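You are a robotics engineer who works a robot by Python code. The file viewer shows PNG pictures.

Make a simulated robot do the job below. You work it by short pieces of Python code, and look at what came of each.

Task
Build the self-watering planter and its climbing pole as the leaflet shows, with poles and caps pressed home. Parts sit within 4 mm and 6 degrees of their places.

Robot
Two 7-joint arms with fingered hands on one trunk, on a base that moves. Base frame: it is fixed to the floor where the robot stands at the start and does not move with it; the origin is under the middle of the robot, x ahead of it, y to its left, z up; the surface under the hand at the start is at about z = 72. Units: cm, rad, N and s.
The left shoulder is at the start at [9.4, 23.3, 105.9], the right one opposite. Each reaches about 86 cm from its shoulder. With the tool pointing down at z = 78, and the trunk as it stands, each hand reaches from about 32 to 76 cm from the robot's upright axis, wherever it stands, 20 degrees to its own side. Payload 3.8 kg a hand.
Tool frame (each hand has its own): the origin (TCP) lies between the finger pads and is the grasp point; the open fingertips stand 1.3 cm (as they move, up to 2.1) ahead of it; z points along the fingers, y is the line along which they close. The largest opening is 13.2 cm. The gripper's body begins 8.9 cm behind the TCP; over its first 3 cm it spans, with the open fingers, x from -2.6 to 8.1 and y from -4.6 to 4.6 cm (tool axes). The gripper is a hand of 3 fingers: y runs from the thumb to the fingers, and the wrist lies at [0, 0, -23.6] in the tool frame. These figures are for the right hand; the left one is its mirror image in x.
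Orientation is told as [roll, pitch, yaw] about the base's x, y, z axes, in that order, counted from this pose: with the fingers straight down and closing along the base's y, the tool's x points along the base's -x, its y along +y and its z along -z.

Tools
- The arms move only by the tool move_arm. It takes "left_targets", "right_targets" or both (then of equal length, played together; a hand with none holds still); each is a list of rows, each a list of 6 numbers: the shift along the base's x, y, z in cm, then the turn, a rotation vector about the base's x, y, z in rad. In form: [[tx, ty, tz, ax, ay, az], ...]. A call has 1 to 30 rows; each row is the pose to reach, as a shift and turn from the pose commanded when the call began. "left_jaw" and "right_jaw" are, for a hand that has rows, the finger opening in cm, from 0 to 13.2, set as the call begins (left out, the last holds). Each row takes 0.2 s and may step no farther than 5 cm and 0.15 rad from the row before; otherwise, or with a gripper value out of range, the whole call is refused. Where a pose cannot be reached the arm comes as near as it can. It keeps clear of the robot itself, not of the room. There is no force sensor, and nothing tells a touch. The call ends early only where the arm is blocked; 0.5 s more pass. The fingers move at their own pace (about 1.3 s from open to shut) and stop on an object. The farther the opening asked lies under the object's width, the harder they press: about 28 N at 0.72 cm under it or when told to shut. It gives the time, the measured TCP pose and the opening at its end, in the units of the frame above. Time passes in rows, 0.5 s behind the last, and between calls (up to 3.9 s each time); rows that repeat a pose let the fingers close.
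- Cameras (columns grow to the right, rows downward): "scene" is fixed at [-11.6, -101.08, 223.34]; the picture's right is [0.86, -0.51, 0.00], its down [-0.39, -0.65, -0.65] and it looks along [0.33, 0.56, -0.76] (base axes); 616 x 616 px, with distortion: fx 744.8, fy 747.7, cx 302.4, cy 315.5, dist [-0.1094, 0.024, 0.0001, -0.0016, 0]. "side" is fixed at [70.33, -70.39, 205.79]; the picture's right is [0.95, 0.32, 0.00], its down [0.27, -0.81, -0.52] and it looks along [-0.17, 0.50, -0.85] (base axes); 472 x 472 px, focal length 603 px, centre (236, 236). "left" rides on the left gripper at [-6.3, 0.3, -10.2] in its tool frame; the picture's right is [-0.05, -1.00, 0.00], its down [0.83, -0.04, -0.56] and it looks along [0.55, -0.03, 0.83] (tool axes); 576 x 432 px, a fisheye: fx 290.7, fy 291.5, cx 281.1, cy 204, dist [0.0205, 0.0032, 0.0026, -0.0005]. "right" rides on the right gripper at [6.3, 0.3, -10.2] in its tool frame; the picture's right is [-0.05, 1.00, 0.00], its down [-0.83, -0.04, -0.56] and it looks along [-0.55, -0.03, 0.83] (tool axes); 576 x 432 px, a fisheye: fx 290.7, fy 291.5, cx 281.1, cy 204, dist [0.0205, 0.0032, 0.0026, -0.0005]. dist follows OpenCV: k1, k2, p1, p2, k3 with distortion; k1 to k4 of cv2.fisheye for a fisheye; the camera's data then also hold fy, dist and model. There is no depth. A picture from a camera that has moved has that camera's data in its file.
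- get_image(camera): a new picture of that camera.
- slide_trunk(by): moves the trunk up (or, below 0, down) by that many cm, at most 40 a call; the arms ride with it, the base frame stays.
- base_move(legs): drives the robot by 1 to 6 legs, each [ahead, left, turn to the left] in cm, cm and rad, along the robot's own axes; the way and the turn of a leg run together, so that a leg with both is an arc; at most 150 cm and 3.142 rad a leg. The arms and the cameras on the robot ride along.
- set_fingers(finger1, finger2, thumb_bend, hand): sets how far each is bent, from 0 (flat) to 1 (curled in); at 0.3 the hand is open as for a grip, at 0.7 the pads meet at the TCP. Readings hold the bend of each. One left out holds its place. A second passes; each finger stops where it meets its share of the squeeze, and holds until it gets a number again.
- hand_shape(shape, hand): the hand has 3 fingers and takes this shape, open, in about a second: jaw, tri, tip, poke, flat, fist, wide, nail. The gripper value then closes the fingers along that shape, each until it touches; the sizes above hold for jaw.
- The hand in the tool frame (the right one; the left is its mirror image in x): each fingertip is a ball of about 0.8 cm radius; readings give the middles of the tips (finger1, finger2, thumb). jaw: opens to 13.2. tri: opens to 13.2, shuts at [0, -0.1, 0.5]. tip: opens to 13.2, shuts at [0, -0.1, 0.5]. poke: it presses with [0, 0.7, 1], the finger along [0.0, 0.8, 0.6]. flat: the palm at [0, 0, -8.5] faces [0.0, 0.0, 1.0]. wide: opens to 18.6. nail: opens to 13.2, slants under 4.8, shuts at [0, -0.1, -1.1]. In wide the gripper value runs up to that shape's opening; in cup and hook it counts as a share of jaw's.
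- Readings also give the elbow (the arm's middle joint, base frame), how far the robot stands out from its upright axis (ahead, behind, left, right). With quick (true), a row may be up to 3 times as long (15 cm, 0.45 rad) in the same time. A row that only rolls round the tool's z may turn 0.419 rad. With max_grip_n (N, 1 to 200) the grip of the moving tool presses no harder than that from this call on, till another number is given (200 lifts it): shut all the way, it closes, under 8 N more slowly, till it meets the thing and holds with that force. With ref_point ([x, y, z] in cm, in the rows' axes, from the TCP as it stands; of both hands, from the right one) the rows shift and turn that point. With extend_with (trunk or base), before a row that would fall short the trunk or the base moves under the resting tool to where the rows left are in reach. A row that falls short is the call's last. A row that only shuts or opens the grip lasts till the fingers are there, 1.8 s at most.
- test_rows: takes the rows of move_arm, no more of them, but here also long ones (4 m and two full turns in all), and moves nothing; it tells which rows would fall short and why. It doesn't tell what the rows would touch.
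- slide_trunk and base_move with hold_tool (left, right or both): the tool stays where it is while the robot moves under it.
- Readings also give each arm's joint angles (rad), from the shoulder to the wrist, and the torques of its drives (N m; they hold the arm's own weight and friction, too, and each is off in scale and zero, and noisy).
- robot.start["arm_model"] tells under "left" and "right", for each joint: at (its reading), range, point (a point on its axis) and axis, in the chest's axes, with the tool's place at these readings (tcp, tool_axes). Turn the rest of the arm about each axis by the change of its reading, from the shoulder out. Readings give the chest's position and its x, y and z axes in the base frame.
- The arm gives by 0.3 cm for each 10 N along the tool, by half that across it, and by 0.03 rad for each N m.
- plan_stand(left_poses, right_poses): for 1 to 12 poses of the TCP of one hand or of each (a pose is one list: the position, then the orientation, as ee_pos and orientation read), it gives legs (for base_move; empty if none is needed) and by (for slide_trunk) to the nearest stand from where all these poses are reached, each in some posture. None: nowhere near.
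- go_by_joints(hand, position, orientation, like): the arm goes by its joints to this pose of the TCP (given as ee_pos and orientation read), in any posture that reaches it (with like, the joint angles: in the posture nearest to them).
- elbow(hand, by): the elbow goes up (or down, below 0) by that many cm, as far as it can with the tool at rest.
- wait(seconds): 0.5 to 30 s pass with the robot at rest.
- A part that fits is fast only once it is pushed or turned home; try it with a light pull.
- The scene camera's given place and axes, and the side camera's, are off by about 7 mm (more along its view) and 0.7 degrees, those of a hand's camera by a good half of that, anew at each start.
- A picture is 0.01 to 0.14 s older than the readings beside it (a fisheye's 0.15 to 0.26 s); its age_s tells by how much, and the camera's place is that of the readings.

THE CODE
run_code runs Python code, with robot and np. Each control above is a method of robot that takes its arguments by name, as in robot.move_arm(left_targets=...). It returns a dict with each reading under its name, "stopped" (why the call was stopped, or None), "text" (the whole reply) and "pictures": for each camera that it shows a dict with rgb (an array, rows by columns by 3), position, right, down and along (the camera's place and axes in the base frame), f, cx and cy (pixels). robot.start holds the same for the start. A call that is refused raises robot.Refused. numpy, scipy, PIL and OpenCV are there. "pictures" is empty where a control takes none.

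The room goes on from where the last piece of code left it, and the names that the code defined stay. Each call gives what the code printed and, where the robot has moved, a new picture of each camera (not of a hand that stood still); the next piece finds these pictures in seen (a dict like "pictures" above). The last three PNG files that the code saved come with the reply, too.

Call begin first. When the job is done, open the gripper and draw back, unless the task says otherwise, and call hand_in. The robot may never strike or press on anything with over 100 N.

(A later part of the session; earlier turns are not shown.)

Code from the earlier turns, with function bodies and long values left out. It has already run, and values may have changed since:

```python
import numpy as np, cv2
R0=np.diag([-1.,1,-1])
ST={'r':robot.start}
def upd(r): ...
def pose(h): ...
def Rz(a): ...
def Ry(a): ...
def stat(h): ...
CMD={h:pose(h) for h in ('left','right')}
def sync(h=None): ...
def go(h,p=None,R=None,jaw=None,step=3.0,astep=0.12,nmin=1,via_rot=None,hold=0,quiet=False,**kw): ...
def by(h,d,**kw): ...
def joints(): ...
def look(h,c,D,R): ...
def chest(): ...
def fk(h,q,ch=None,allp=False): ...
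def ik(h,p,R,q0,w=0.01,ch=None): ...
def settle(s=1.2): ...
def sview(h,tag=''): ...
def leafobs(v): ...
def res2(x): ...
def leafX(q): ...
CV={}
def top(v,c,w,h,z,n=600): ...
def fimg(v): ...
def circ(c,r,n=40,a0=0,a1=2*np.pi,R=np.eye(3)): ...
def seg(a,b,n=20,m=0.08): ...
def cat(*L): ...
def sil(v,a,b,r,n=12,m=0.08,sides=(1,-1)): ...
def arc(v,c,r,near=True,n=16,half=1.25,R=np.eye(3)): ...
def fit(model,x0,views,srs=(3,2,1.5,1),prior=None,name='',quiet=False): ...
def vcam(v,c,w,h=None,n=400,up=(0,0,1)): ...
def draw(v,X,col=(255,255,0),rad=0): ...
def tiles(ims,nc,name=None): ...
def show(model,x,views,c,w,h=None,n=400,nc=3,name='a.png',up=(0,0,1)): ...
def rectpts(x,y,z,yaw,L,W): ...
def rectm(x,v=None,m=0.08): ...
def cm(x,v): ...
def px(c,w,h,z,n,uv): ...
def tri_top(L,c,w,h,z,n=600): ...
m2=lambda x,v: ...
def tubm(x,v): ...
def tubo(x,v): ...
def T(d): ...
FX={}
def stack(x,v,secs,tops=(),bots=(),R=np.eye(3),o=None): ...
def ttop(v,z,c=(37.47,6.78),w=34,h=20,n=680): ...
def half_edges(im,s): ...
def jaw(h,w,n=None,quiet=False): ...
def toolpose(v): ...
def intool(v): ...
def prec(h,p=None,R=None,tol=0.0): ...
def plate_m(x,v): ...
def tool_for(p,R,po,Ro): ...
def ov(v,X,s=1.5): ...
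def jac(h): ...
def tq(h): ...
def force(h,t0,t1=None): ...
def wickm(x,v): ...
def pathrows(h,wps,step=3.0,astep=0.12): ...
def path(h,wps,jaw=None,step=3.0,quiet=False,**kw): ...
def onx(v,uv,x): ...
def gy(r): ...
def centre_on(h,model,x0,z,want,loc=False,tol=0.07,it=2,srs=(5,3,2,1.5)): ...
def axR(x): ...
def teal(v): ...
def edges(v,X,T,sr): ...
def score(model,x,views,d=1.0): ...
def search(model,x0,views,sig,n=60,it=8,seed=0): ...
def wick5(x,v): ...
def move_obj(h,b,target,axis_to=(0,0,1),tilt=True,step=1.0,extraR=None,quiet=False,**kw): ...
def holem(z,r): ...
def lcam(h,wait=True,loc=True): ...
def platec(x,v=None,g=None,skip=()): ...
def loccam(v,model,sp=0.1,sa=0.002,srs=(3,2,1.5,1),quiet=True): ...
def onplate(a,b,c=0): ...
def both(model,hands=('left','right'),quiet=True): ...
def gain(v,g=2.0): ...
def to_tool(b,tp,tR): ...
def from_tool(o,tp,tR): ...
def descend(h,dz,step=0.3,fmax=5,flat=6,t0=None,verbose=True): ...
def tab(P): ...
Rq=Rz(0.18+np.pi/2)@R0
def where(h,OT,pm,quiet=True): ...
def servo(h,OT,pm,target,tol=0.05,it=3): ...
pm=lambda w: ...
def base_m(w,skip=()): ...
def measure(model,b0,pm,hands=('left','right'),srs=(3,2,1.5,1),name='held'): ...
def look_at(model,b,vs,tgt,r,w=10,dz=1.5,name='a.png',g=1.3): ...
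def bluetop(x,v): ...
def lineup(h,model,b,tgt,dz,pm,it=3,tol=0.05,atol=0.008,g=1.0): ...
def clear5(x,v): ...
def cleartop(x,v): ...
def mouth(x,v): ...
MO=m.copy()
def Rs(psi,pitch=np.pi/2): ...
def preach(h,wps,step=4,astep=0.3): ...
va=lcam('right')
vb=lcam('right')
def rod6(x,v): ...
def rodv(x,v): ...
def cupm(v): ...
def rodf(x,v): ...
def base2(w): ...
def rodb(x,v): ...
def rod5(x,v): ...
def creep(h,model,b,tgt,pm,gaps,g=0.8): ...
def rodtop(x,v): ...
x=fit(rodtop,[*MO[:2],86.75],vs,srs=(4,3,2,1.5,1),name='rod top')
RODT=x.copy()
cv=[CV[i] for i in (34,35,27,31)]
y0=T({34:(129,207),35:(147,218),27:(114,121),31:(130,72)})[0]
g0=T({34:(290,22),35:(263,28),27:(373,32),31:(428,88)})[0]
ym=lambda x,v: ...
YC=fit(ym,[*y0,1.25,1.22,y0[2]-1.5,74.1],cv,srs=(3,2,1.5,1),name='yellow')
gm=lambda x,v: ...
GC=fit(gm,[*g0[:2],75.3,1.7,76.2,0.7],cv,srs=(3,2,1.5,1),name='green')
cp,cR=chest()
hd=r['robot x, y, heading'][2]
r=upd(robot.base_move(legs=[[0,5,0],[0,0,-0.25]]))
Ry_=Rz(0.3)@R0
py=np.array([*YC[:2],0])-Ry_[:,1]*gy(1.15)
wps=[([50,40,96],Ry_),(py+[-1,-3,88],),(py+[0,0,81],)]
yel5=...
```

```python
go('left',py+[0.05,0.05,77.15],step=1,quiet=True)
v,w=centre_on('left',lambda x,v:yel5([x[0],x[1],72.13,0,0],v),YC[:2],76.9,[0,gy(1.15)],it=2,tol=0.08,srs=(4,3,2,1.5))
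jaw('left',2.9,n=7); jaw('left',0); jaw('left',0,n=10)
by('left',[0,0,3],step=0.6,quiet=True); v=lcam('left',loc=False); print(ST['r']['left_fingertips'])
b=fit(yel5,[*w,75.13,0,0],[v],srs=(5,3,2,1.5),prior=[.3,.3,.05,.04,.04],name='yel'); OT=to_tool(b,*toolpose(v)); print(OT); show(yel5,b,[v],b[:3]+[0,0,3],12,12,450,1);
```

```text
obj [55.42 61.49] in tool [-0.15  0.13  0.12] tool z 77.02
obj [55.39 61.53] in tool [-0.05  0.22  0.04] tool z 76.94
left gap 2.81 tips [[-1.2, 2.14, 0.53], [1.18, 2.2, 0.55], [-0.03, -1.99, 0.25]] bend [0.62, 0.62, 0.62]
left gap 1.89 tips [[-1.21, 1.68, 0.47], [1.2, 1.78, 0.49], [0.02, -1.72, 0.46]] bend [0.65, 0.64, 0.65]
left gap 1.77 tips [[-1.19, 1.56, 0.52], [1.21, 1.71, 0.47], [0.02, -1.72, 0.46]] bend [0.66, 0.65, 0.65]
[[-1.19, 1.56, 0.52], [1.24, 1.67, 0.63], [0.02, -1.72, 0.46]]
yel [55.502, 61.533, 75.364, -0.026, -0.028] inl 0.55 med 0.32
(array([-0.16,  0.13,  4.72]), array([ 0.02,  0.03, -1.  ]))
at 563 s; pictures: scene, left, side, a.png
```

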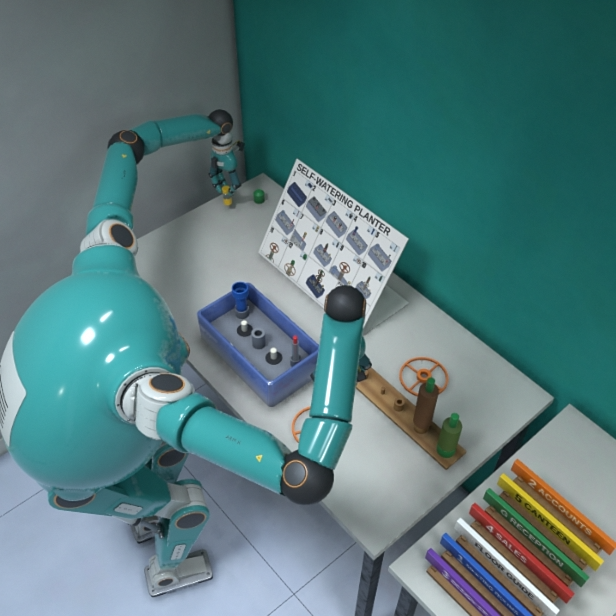

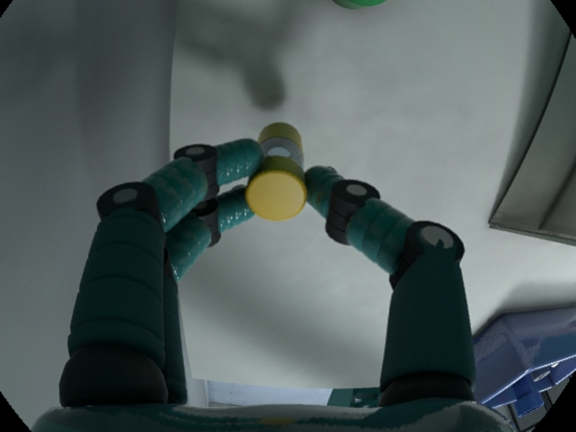

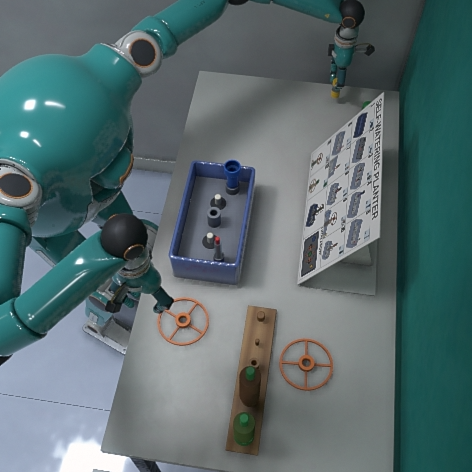

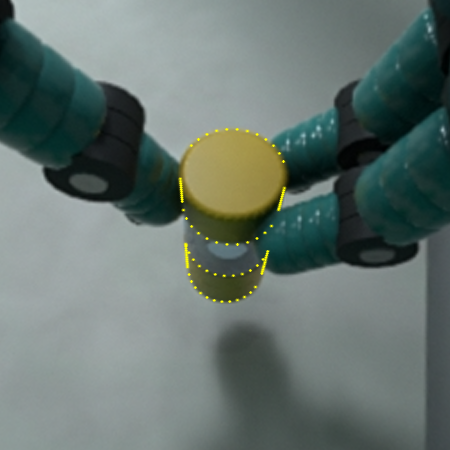

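```python
Ry_=Rz(0.25)@R0
wps=[(py+[-2,-4,90],),([47,35,98],Ry_),([MO[0],MO[1],97],)]
Rr=Rz(0.18+1.57)@Ry(-0.65)@R0; pr_=look('right',np.r_[MO[:2],86],24,Rr); print(pr_)
if preach('right',[([42,-22,98],Rz(1.75)@Ry(-0.3)@R0),(pr_,Rr)]): path('right',[([42,-22,98],Rz(1.75)@Ry(-0.3)@R0),(pr_,Rr)],jaw=13.2)
if preach('left',wps+[([MO[0],MO[1],87],)]):
    path('left',wps,step=2.5); go('left',[MO[0],MO[1],94.0],step=1)
    def base3(w): return cat(base_m(w),mouth(MO,w),rodtop(RODT,w))
    vs=both(base3,quiet=False); b0=from_tool(OT,*toolpose(vs[0])); print(b0)
    b=fit(yel5,b0,vs,srs=(4,3,2,1.5,1),prior=[.5,.5,.5,.05,.05],name='held LR'); look_at(yel5,b,vs,MO[:3],0.85,w=14,dz=4); joints()
```

```text
[ 43.81 -14.48  89.56]
right at [ 43.65 -14.32  89.69] err [-0.16  0.16  0.13] aerr [-0.3 -0.1  0.1] gap 13.17 t 565.4
left at [42.27 -3.12 97.15] err [0.07 0.09 0.15] aerr [-0.  -0.1 -0. ] gap 1.66 t 572.5
left at [42.29 -3.18 93.97] err [ 0.09  0.03 -0.03] aerr [-0.2 -0.1  0.1] gap 1.66 t 573.4
cam shift [-0.04  0.01 -0.02] rot [-0.03 -0.01  0.04] n 128 of 164
cam shift [ 0.06  0.29 -0.11] rot [ 0.   -0.01 -0.05] n 106 of 147
[42.39 -2.95 89.22 -0.03 -0.03]
held LR [42.176, -3.154, 88.946, -0.044, -0.007] inl 0.38 med 0.19
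left [2.154, 0.691, -1.189, 1.761, -1.374, 1.695, 0.387] elb [43.27, 26.82, 113.14]
right [1.456, 1.243, -0.733, 1.833, -1.098, 1.412, 0.583] elb [23.0, -46.41, 102.67]
at 575 s; pictures: scene, right, left, side, a.png
```

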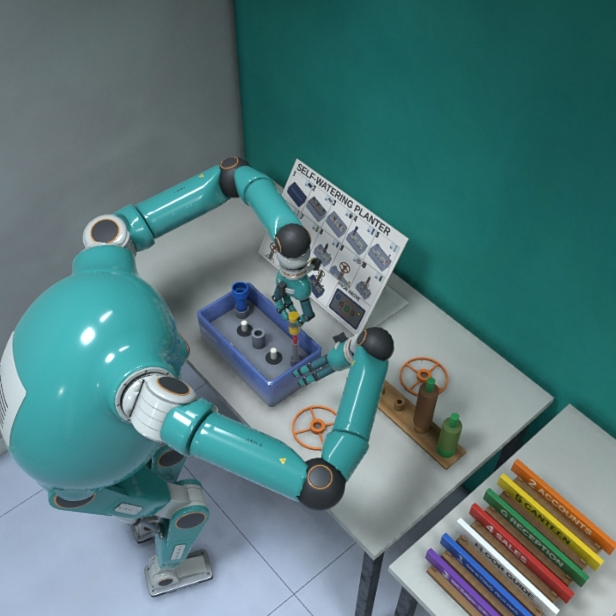

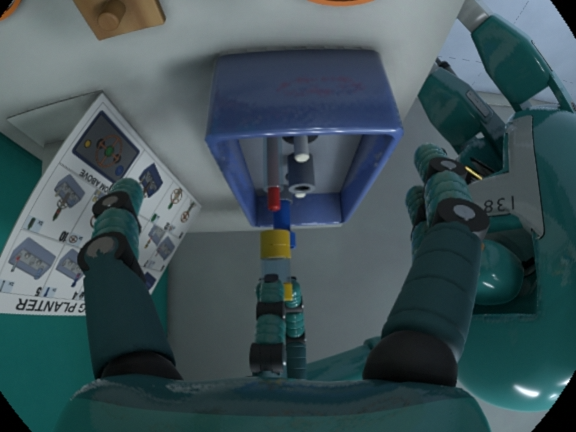

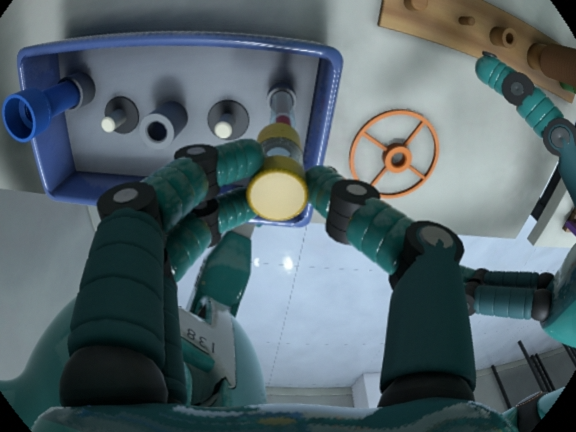

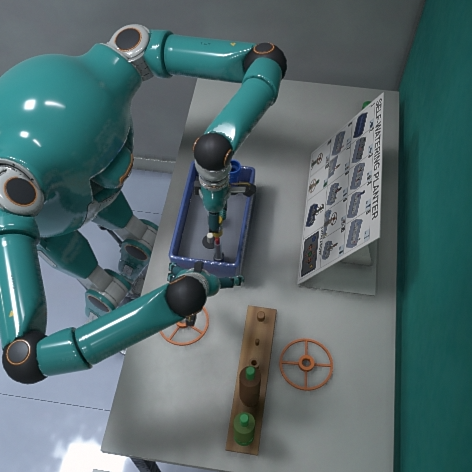

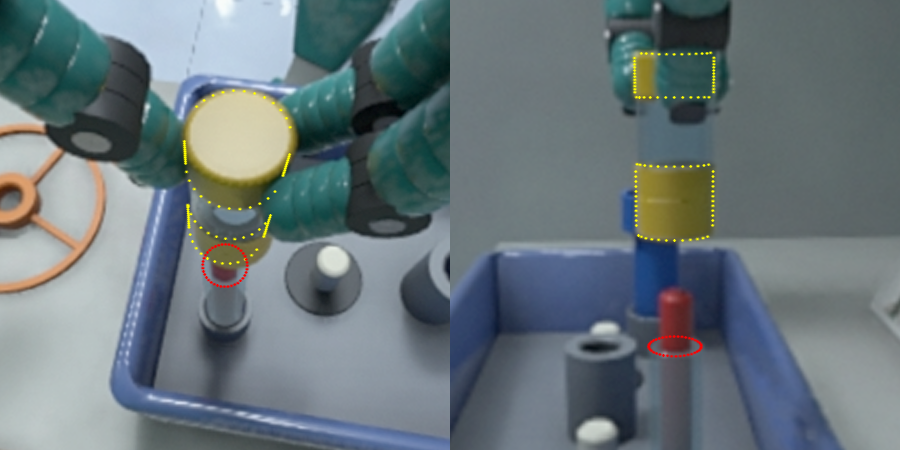

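```python
bb=b.copy(); bb[3]=-0.035; bb[1]+=0.05
move_obj('left',bb,np.r_[MO[:2],87.4])
def yel5(x,v): return stack(x,v,[(4.25,5.45,1.19),(0.1,2.1,1.19)],[(5.52,1.17)],[(0.0,1.17),(2.2,1.19),(5.52,1.17)],R=axR(x),o=np.array(x[:3]))
b,vs=measure(yel5,np.r_[MO[:2],87.4,0,0],base3); print(b[:3]-MO[:3])
tiles([vcam(v,b[:3]+[0,0,1.5],8,8,500) for v in vs]+[draw(draw(vcam(v,b[:3]+[0,0,1.5],8,8,500),yel5(b,v)[0],(255,0,255)),mouth(MO,v)[0],(255,0,0)) for v in vs],2,'a.png');
```

```text
left at [42.32 -3.53 92.5 ] err [ 0.06 -0.04  0.05] aerr [0.2 0.  0. ] gap 1.66 t 575.5
held [42.196, -3.062, 87.423, 0.036, 0.002] inl 0.40 med 0.25
[-0.    0.15  2.2 ]
at 577 s; pictures: scene, left, side, a.png
```

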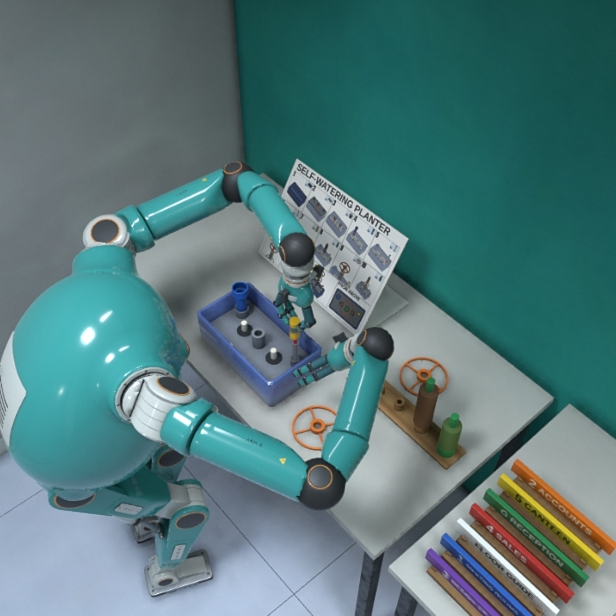

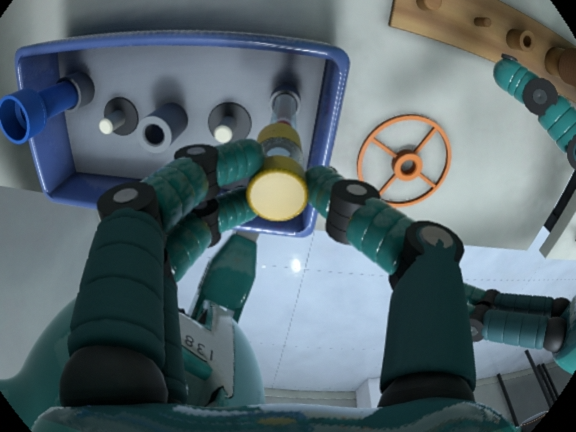

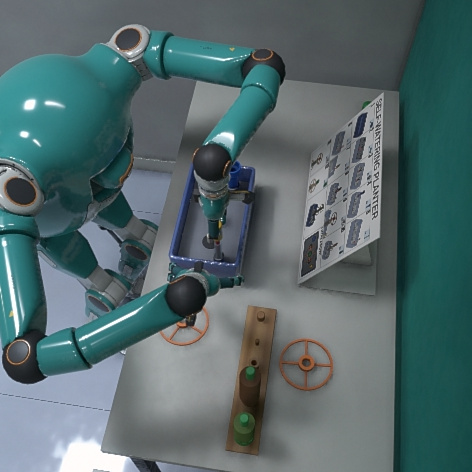

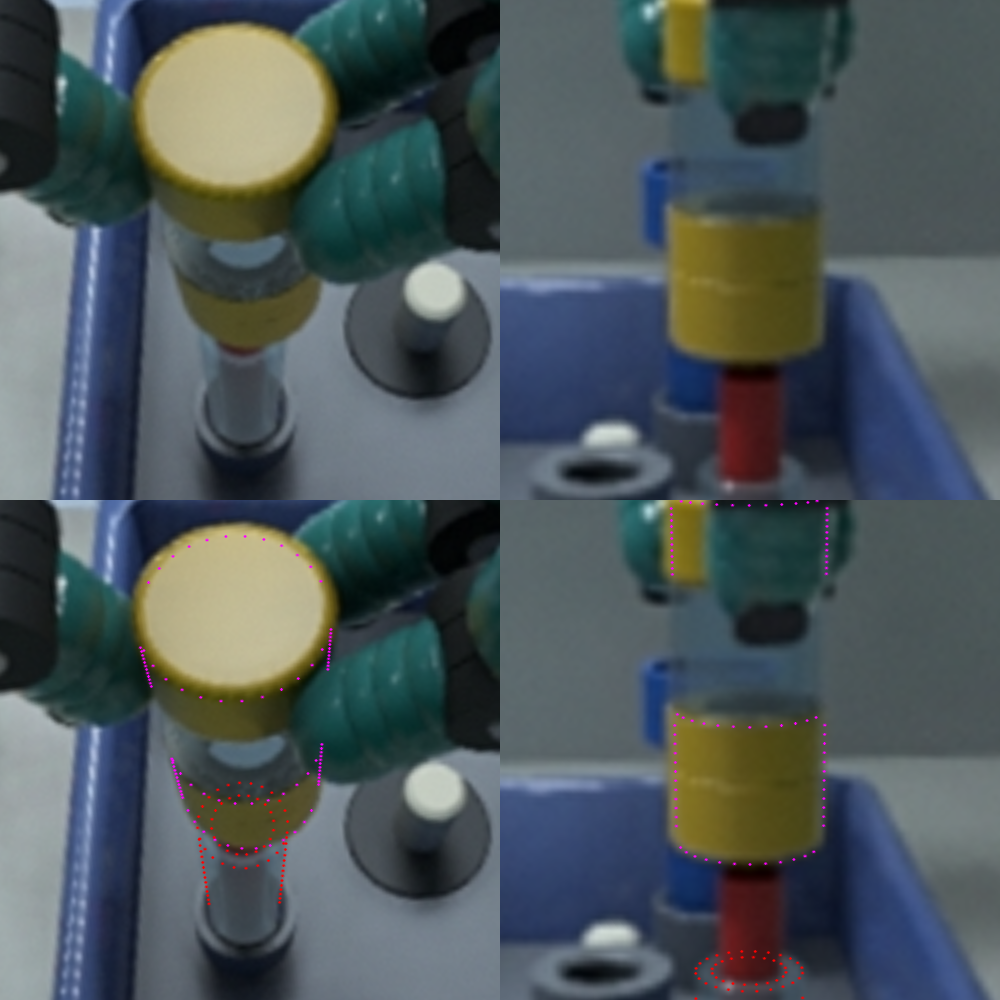

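```python
def yel5(x,v): return stack(x,v,[(4.3,5.4,1.24),(0.15,2.1,1.23)],[(5.5,1.2)],[(0.03,1.18),(2.25,1.22),(4.25,1.24)],R=axR(x),o=np.array(x[:3]))
b=fit(yel5,b,vs,srs=(2,1.5,1),prior=[.3,.3,.3,.03,.03],name='refit')
move_obj('left',b,np.r_[MO[:2],87.3],quiet=True)
b,vs=measure(yel5,np.r_[MO[:2],87.3,0,0],base3); print(b[:3]-MO[:3],b[3:]*57.3)
def base4(w): return cat(base_m(w),sil(w,MO[:3]-[0,0,1.0],np.r_[MO[5:7],79.5],0.87,16))
if np.hypot(*(b[:2]-MO[:2]))<0.25:
    b,vs=creep('left',yel5,b,MO[:3],base4,[1.2,0.7,0.35])
tiles([draw(draw(vcam(v,b[:3]+[0,0,1.5],9,9,500),yel5(b,v)[0],(255,0,255)),mouth(MO,v)[0],(255,0,0)) for v in vs],2,'a.png');
```

```text
refit [42.181, -3.043, 87.379, 0.042, -0.017] inl 0.40 med 0.27
held [42.141, -3.302, 87.395, -0.021, 0.028] inl 0.35 med 0.22
[-0.06 -0.09  2.17] [-1.19  1.63]
  [42.25, -3.135, 86.42, -0.002, -0.011] inl 0.39 med 0.28
   off [0.05 0.07 1.2 ] q [2.107, 0.679, -1.21, 1.756, -1.401, 1.663, 0.375]
  [42.253, -3.195, 85.918, -0.0, -0.014] inl 0.40 med 0.30
   off [0.06 0.01 0.7 ] q [2.1, 0.674, -1.215, 1.758, -1.41, 1.656, 0.377]
  [42.254, -3.192, 85.482, -0.002, -0.015] inl 0.41 med 0.22
   off [0.06 0.02 0.26] q [2.094, 0.674, -1.218, 1.759, -1.415, 1.651, 0.377]
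at 584 s; pictures: scene, left, side, a.png
```

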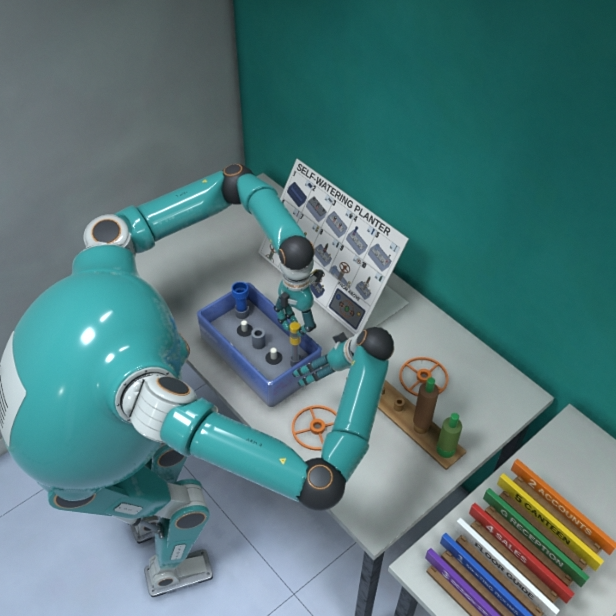

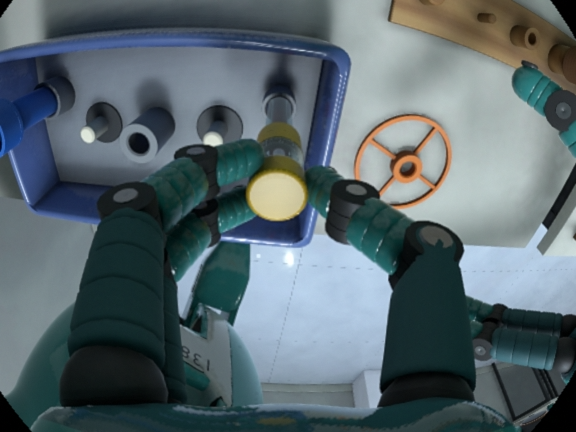

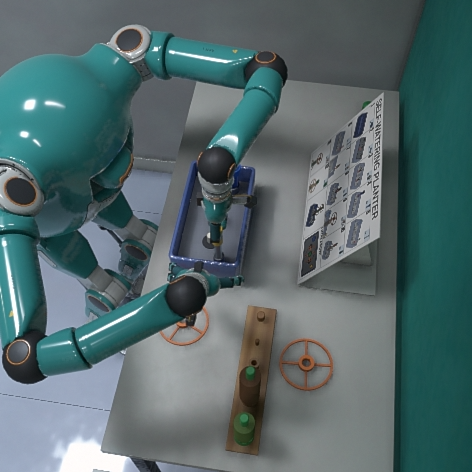

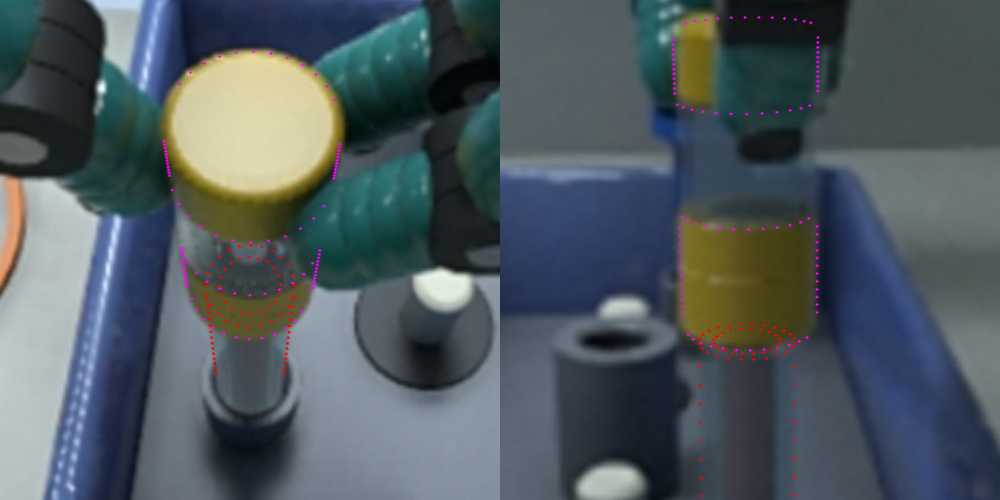

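```python
by('left',[-0.04,-0.01,0],quiet=True)
d,t0=descend('left',2.0,step=0.2,fmax=6.5)
b,vs=measure(yel5,b-[0,0,d-0.2,0,0],base4,srs=(5,3,2,1.5,1)); print(b[:3]-MO[:3],b[3:]*57.3)
tiles([draw(vcam(v,b[:3]+[0,0,1.5],9,9,500),yel5(b,v)[0],(255,0,255)) for v in vs],2,'a.png');
```

```text
0.20 z90.41 e0.05 F(0.3 0.2 1.2) | 0.40 z90.07 e-0.09 F(-0.0 0.3 0.4) | 0.60 z89.94 e-0.02 F(-0.3 -0.2 -0.6) | 0.80 z89.65 e-0.11 F(0.5 0.6 0.4) | 1.00 z89.55 e-0.01 F(0.3 0.2 0.3) | 1.20 z89.22 e-0.14 F(0.0 -0.2 -0.1) | 1.40 z89.13 e-0.03 F(0.1 0.8 1.6) | 1.60 z89.18 e0.22 F(0.4 0.8 2.9) | 1.80 z88.94 e0.18 F(0.7 0.7 6.6) | STOP
held [42.239, -3.159, 84.101, 0.008, -0.03] inl 0.41 med 0.25
[ 0.04  0.05 -1.12] [ 0.48 -1.73]
at 592 s; pictures: scene, left, side, a.png
```

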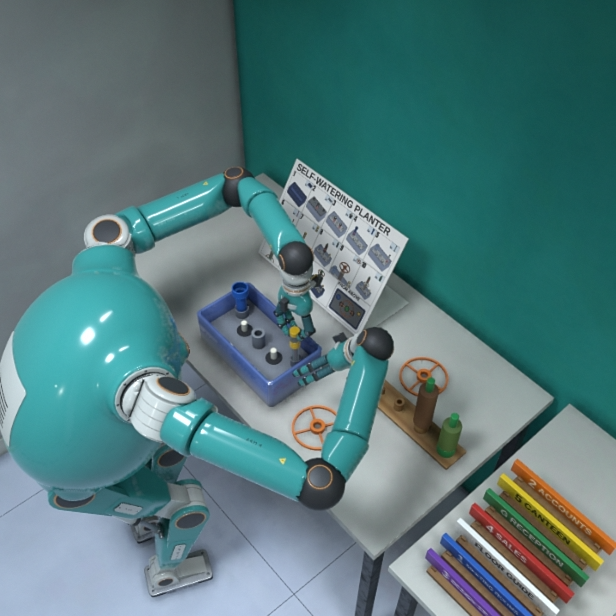

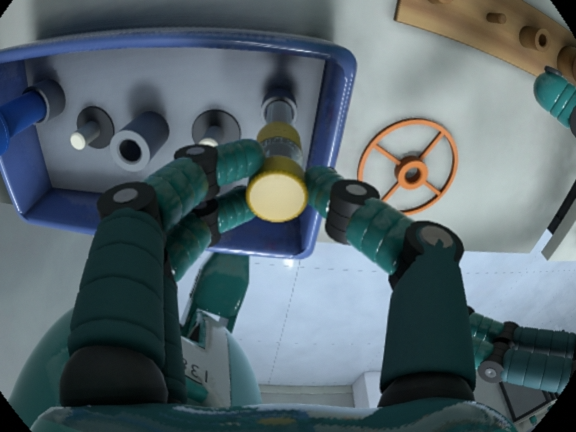

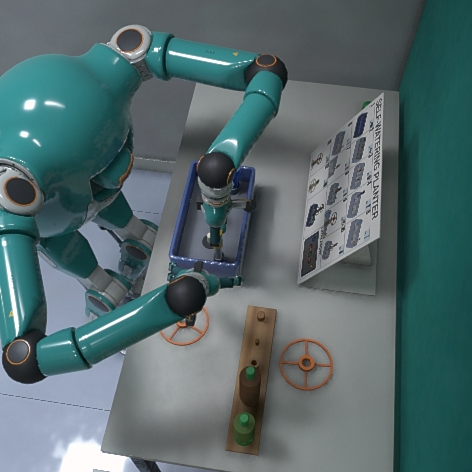

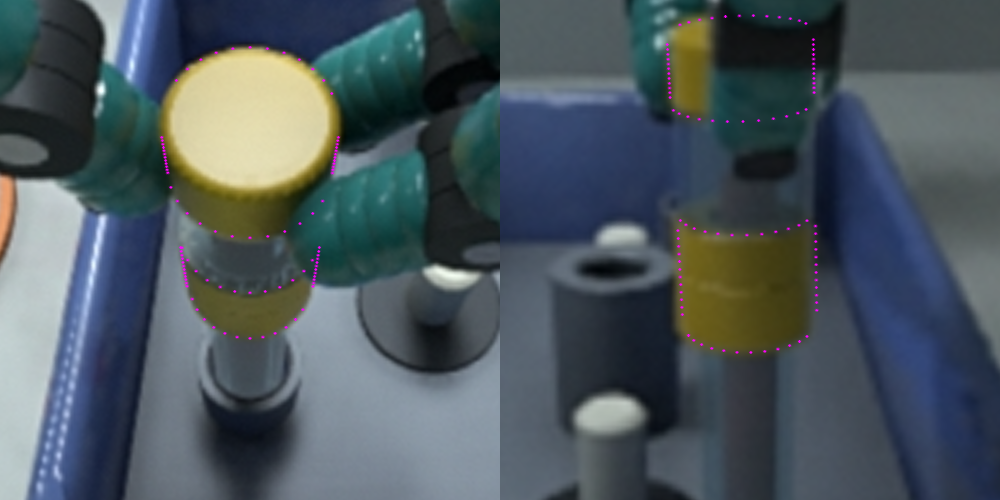

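```python
def capz(model,b,vs): return fit(lambda x,v:model(np.r_[x[:3],0,0],v),b[:3],vs,srs=(3,2,1.5,1),prior=[.2,.2,.3],quiet=True)
print('before',capz(yel5,b,vs))
jaw('left',0,n=25)
d,t0=descend('left',1.4,step=0.2,fmax=20,flat=8,t0=t0)
vs=both(base4); c=capz(yel5,b,vs); print('pressed',c)
tiles([draw(vcam(v,b[:3]+[0,0,1.5],9,9,500),yel5(np.r_[c,0,0],v)[0],(255,0,255)) for v in vs],2,'a.png');
```

```text
before [42.11 -3.2  84.1 ]
left gap 1.78 tips [[-1.18, 1.46, 0.42], [1.19, 1.66, 0.43], [-0.02, -1.46, 0.31]] bend [0.66, 0.65, 0.65]
0.20 z88.87 e0.31 F(0.1 1.2 9.0) | 0.40 z88.84 e0.48 F(0.3 1.7 13.4) | 0.60 z88.78 e0.62 F(0.5 1.5 14.7) | 0.80 z88.74 e0.78 F(0.4 1.9 18.7) | 1.00 z88.84 e1.08 F(0.1 1.6 20.1) | STOP
pressed [42.21 -3.21 84.  ]
at 597 s; pictures: scene, side, a.png
```

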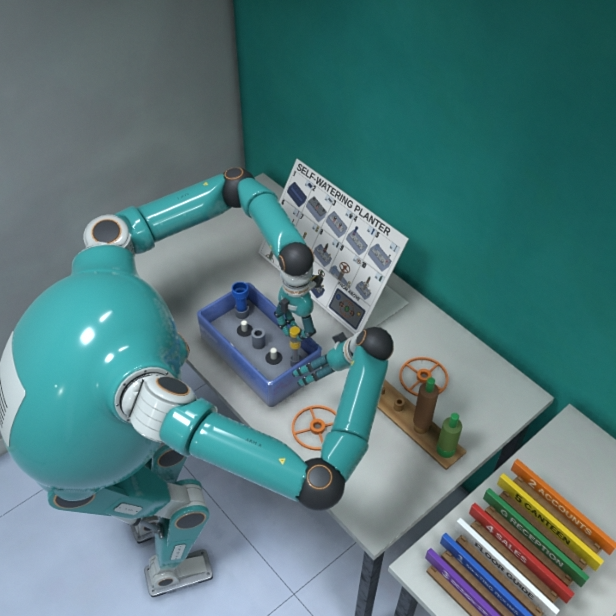

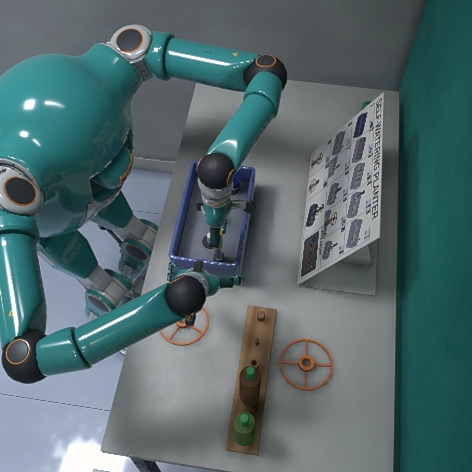

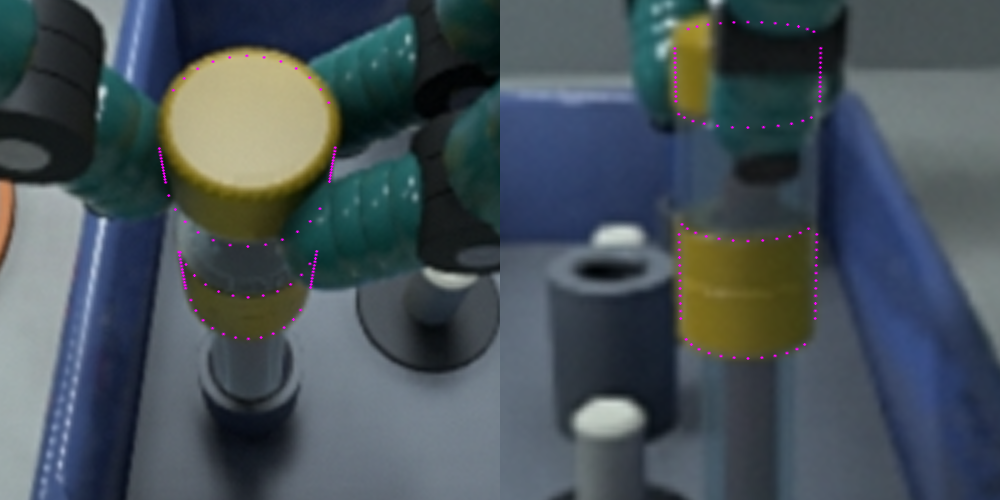

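```python
z_press=CMD['left'][0][2]; by('left',[0,0,1.1],step=0.3,quiet=True); jaw('left',0,n=10); t1=tq('left'); print(force('left',t0),pose('left')[0])
for k in range(5):
    by('left',[0,0,0.32],quiet=True,nmin=2); f=force('left',t1); print(k,pose('left')[0][2],f)
    if f[2]<-4: break
vs=both(base_m); c=capz(yel5,np.r_[MO[:2],84.0+0.32*(k+1),0,0],vs); print(c)
tiles([vcam(v,np.r_[MO[:2],85],12,12,500) for v in vs],2,'a.png');
```

```text
left gap 1.71 tips [[-1.18, 1.46, 0.42], [1.15, 1.76, 0.43], [0.04, -1.63, 0.4]] bend [0.66, 0.65, 0.65]
[ 0.14 -0.35  3.25] [42.45 -3.45 88.98]
0 89.08 [ 0.07 -0.   -4.29]
[42.12 -3.15 84.24]
at 601 s; pictures: scene, left, side, a.png
```

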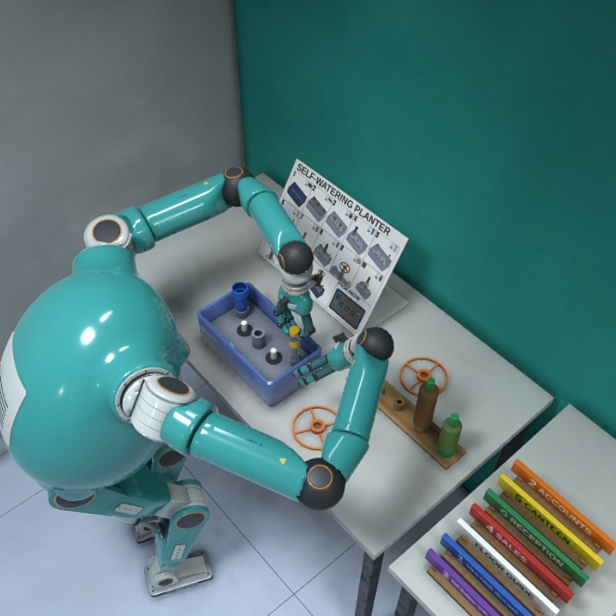

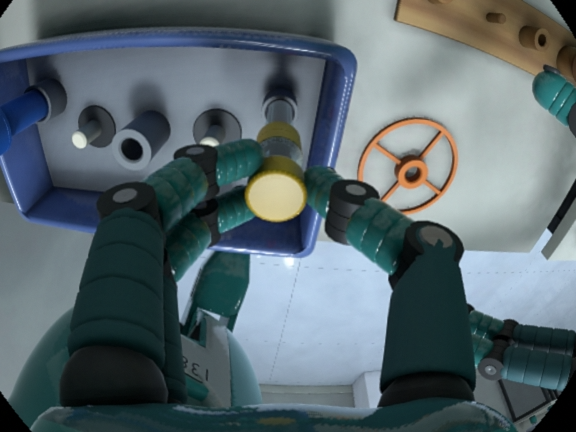

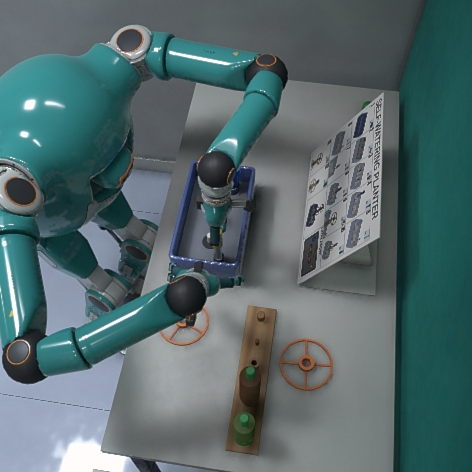

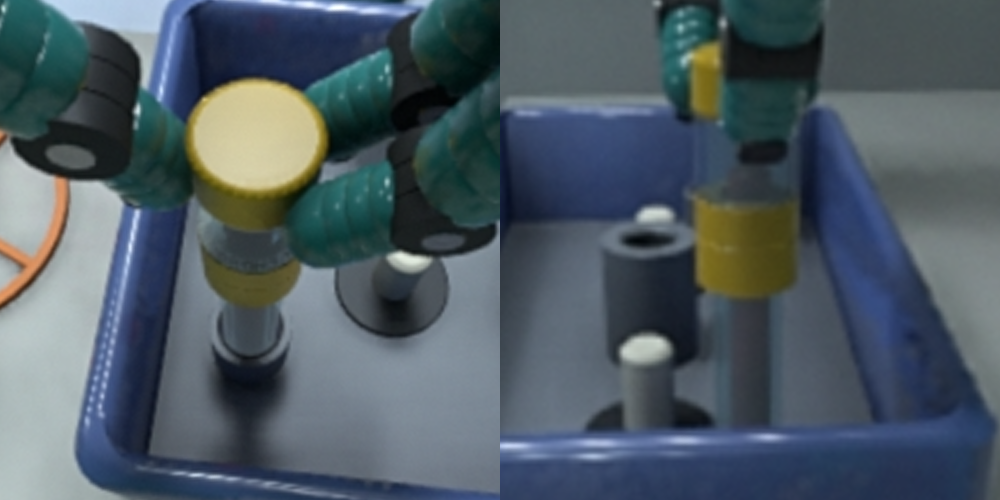

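```python
n=0
for k in range(4):
    by('left',[0,0,0.35],quiet=True,nmin=2); n+=0.35; f=force('left',t0); print(k,pose('left')[0][2],f)
    if f[2]<-4.5: break
vs=both(base_m); c=capz(yel5,np.r_[MO[:2],84.2+n,0,0],vs); print(c)
tiles([vcam(v,np.r_[MO[:2],85],12,12,500) for v in vs],2,'a.png');
```

```text
0 89.47 [ 0.19  0.38 -0.63]
1 89.78 [-0.19 -0.17 -0.74]
2 90.21 [-0.42 -0.45 -0.8 ]
3 90.41 [ 0.47  0.65 -0.66]
[42.18 -3.19 85.51]
at 605 s; pictures: scene, left, side, a.png
```

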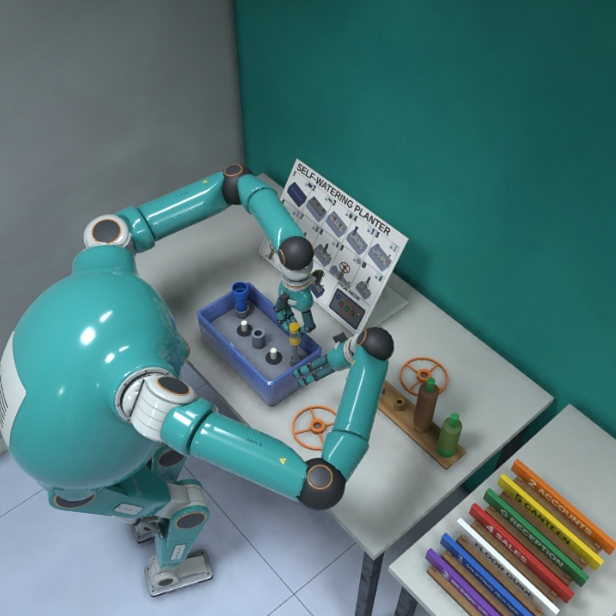

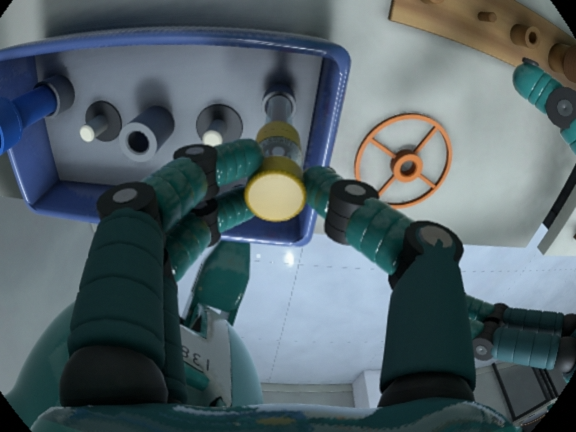

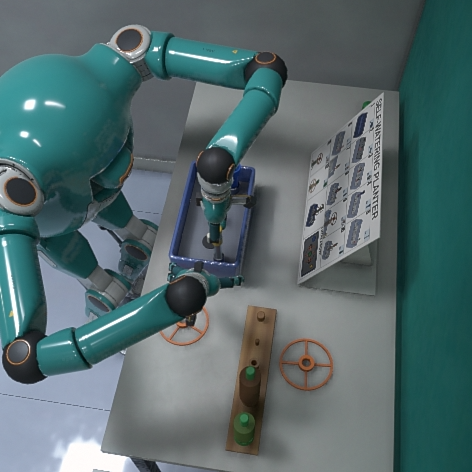

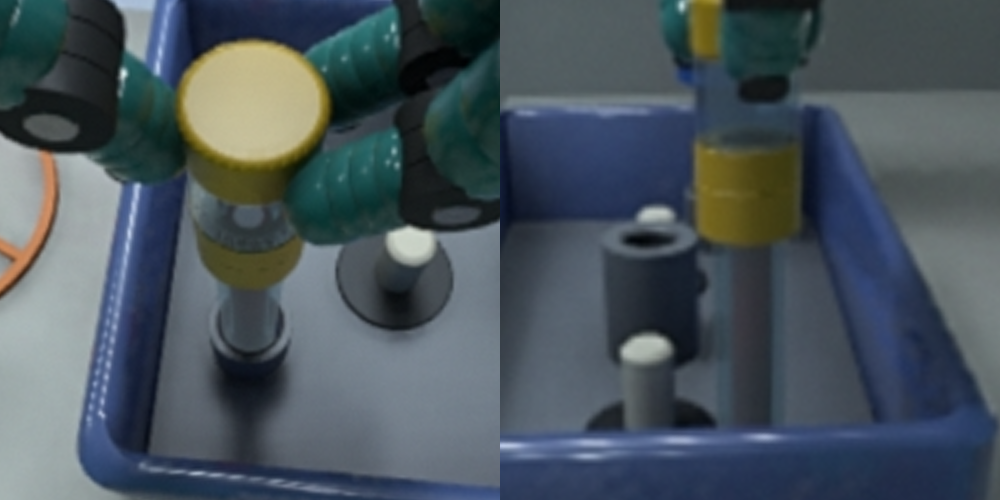

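```python
by('left',[0,0,0.7],quiet=True,step=0.25); print(force('left',t0))
vs=both(base_m); c=capz(yel5,np.r_[MO[:2],86.2,0,0],vs); print(c)
tiles([vcam(v,np.r_[MO[:2],85.5],7,7,450) for v in vs],2,'a.png');
```

```text
[ 0.25  0.45 -0.97]
[42.26 -3.22 86.24]
at 607 s; pictures: scene, left, side, a.png
```

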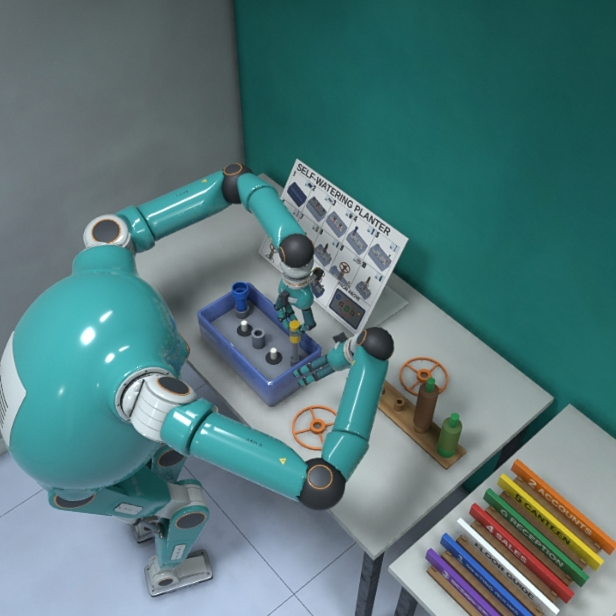

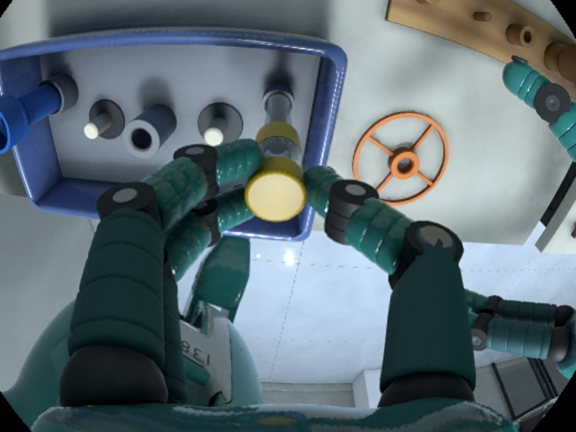

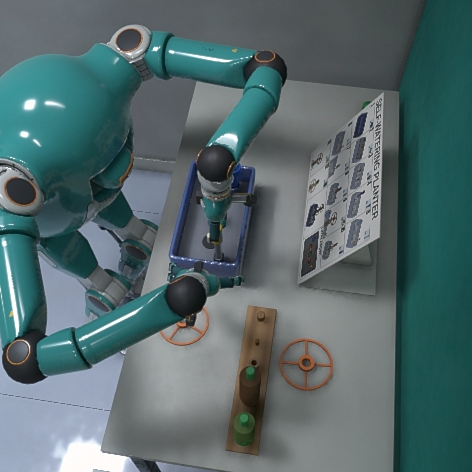

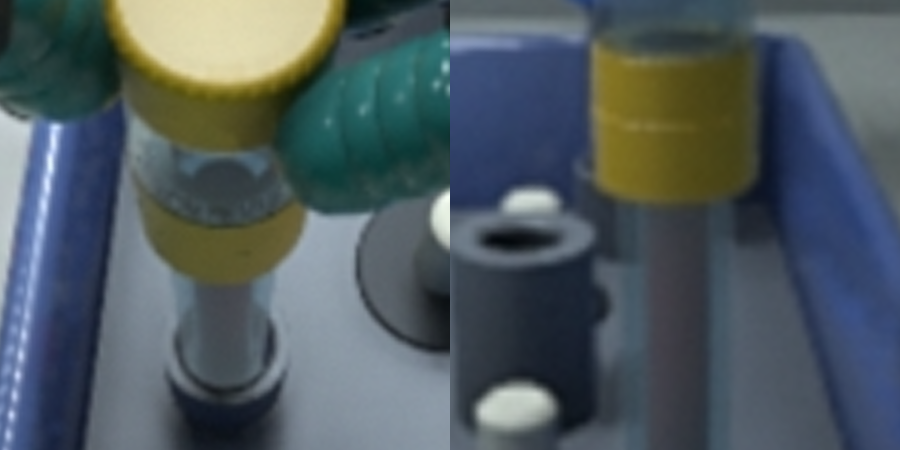

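```python
d,_=descend('left',2.8,step=0.3,fmax=5,t0=t0)
by('left',[0,0,0.15],quiet=True); jaw('left',5); by('left',[0,0,5],step=1,quiet=True)
vs=both(base4); b=fit(yel5,np.r_[MO[:2],84.05,0,0],vs,srs=(3,2,1.5,1),prior=[.3,.3,.3,.03,.03],name='cap'); YEL=b.copy()
tiles([draw(vcam(v,np.r_[MO[:2],85],12,12,450),yel5(b,v)[0],(255,0,255)) for v in vs],2,'a.png');
```

```text
0.30 z91.03 e0.05 F(0.1 0.6 0.9) | 0.60 z90.76 e0.08 F(-0.3 -0.0 -0.1) | 0.90 z90.44 e0.06 F(0.4 0.8 0.5) | 1.20 z90.01 e-0.07 F(0.3 0.6 0.2) | 1.50 z89.79 e0.01 F(0.4 0.7 -0.4) | 1.80 z89.58 e0.10 F(-0.2 0.7 0.4) | 2.10 z89.09 e-0.09 F(0.3 0.3 0.1) | 2.40 z89.02 e0.14 F(0.0 0.8 4.4) | 2.70 z88.83 e0.25 F(0.3 0.4 8.4) | STOP
left gap 5.07 tips [[-1.19, 3.18, 0.52], [1.22, 3.32, 0.51], [-0.03, -3.4, 0.33]] bend [0.55, 0.55, 0.55]
cap [42.339, -3.182, 84.112, 0.005, -0.021] inl 0.65 med 0.30
at 617 s; pictures: scene, left, side, a.png
```

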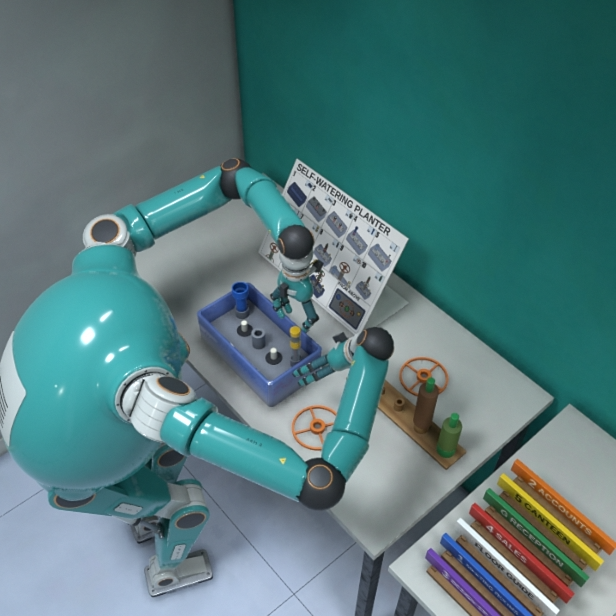

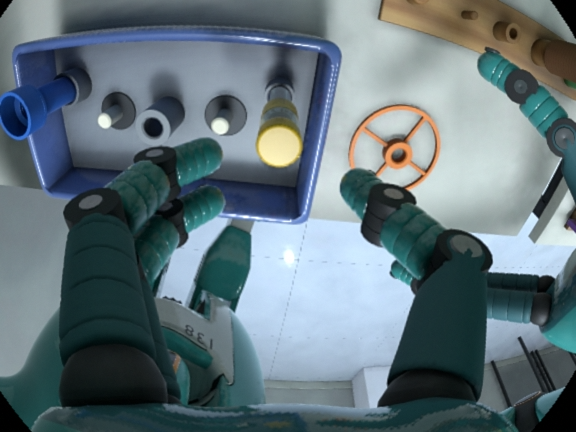

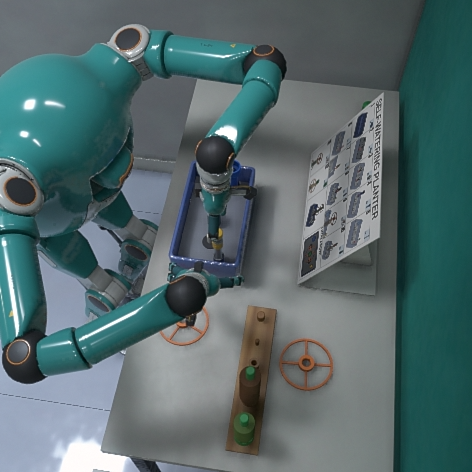

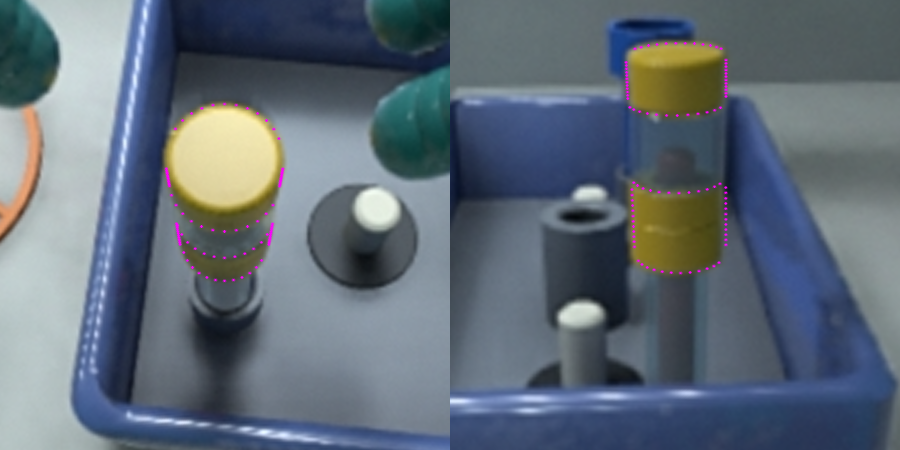

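```python
path('left',[([43,0,100],),([48,14,102],Rz(0.4)@R0)],jaw=13.2,quiet=True)
path('right',[([43,-20,96],Rz(1.75)@Ry(-0.3)@R0),([42,-28,102],Rq)],jaw=7.5,quiet=True)
r=upd(robot.base_move(legs=[[0,0,0.25],[0,-5,0]])); sync(); print(r['robot x, y, heading']); stat('left'); stat('right')
pb=np.array([*FX['brown'][:2],0])-Rq[:,1]*gy(2.1)
wps=[(pb+[0,0,100],Rq),(pb+[0,0,94],)]
if preach('right',wps+[(pb+[0,0,87.5],)]):
    path('right',wps,step=2.5); v=lcam('right')
    def brg(x,v): return stack(x,v,[(0.1,6,x[3]),(6,x[4]-.2,x[3]),(x[4]+.5,x[6]-.2,x[5])],[(x[4],x[3]),(x[6],x[5]-.05)],[(0,x[3]),(x[4],x[5])],o=np.array(x[:3]))
    BG=fit(brg,[*FX['brown'][:2],75.97,2.15,12.58,0.86,15.83],[v,va,vb,CV[24],CV[26],CV[25]],srs=(3,2,1.5,1),name='brown')
    show(brg,BG,[v,vb,CV[24]],BG[:3]+[0,0,8],20,20,450,3)
```

```text
[0.24, 0.36, 0.108]
left pos [44.75, 20.68, 101.92] ori [-0.002, 0.003, 0.649] gap 13.18 q [2.196, 1.18, -1.141, 1.819, -1.201, 1.822, 0.173] elb [29.23, 44.86, 117.12] t 623.8
right pos [49.41, -21.42, 102.13] ori [0.0, -0.001, 2.0] gap 7.47 q [2.039, 1.449, -1.009, 1.847, -1.223, 1.895, 0.642] elb [33.55, -44.57, 115.55] t 623.8
right at [ 59.73 -32.14  93.94] err [ 0.02 -0.02 -0.06] aerr [0.1 0.1 0.2] gap 7.47 t 626.2
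brown [59.614, -32.178, 75.995, 2.16, 12.417, 0.909, 15.8] inl 0.45 med 0.27
at 627 s; pictures: scene, right, left, side, a.png
```

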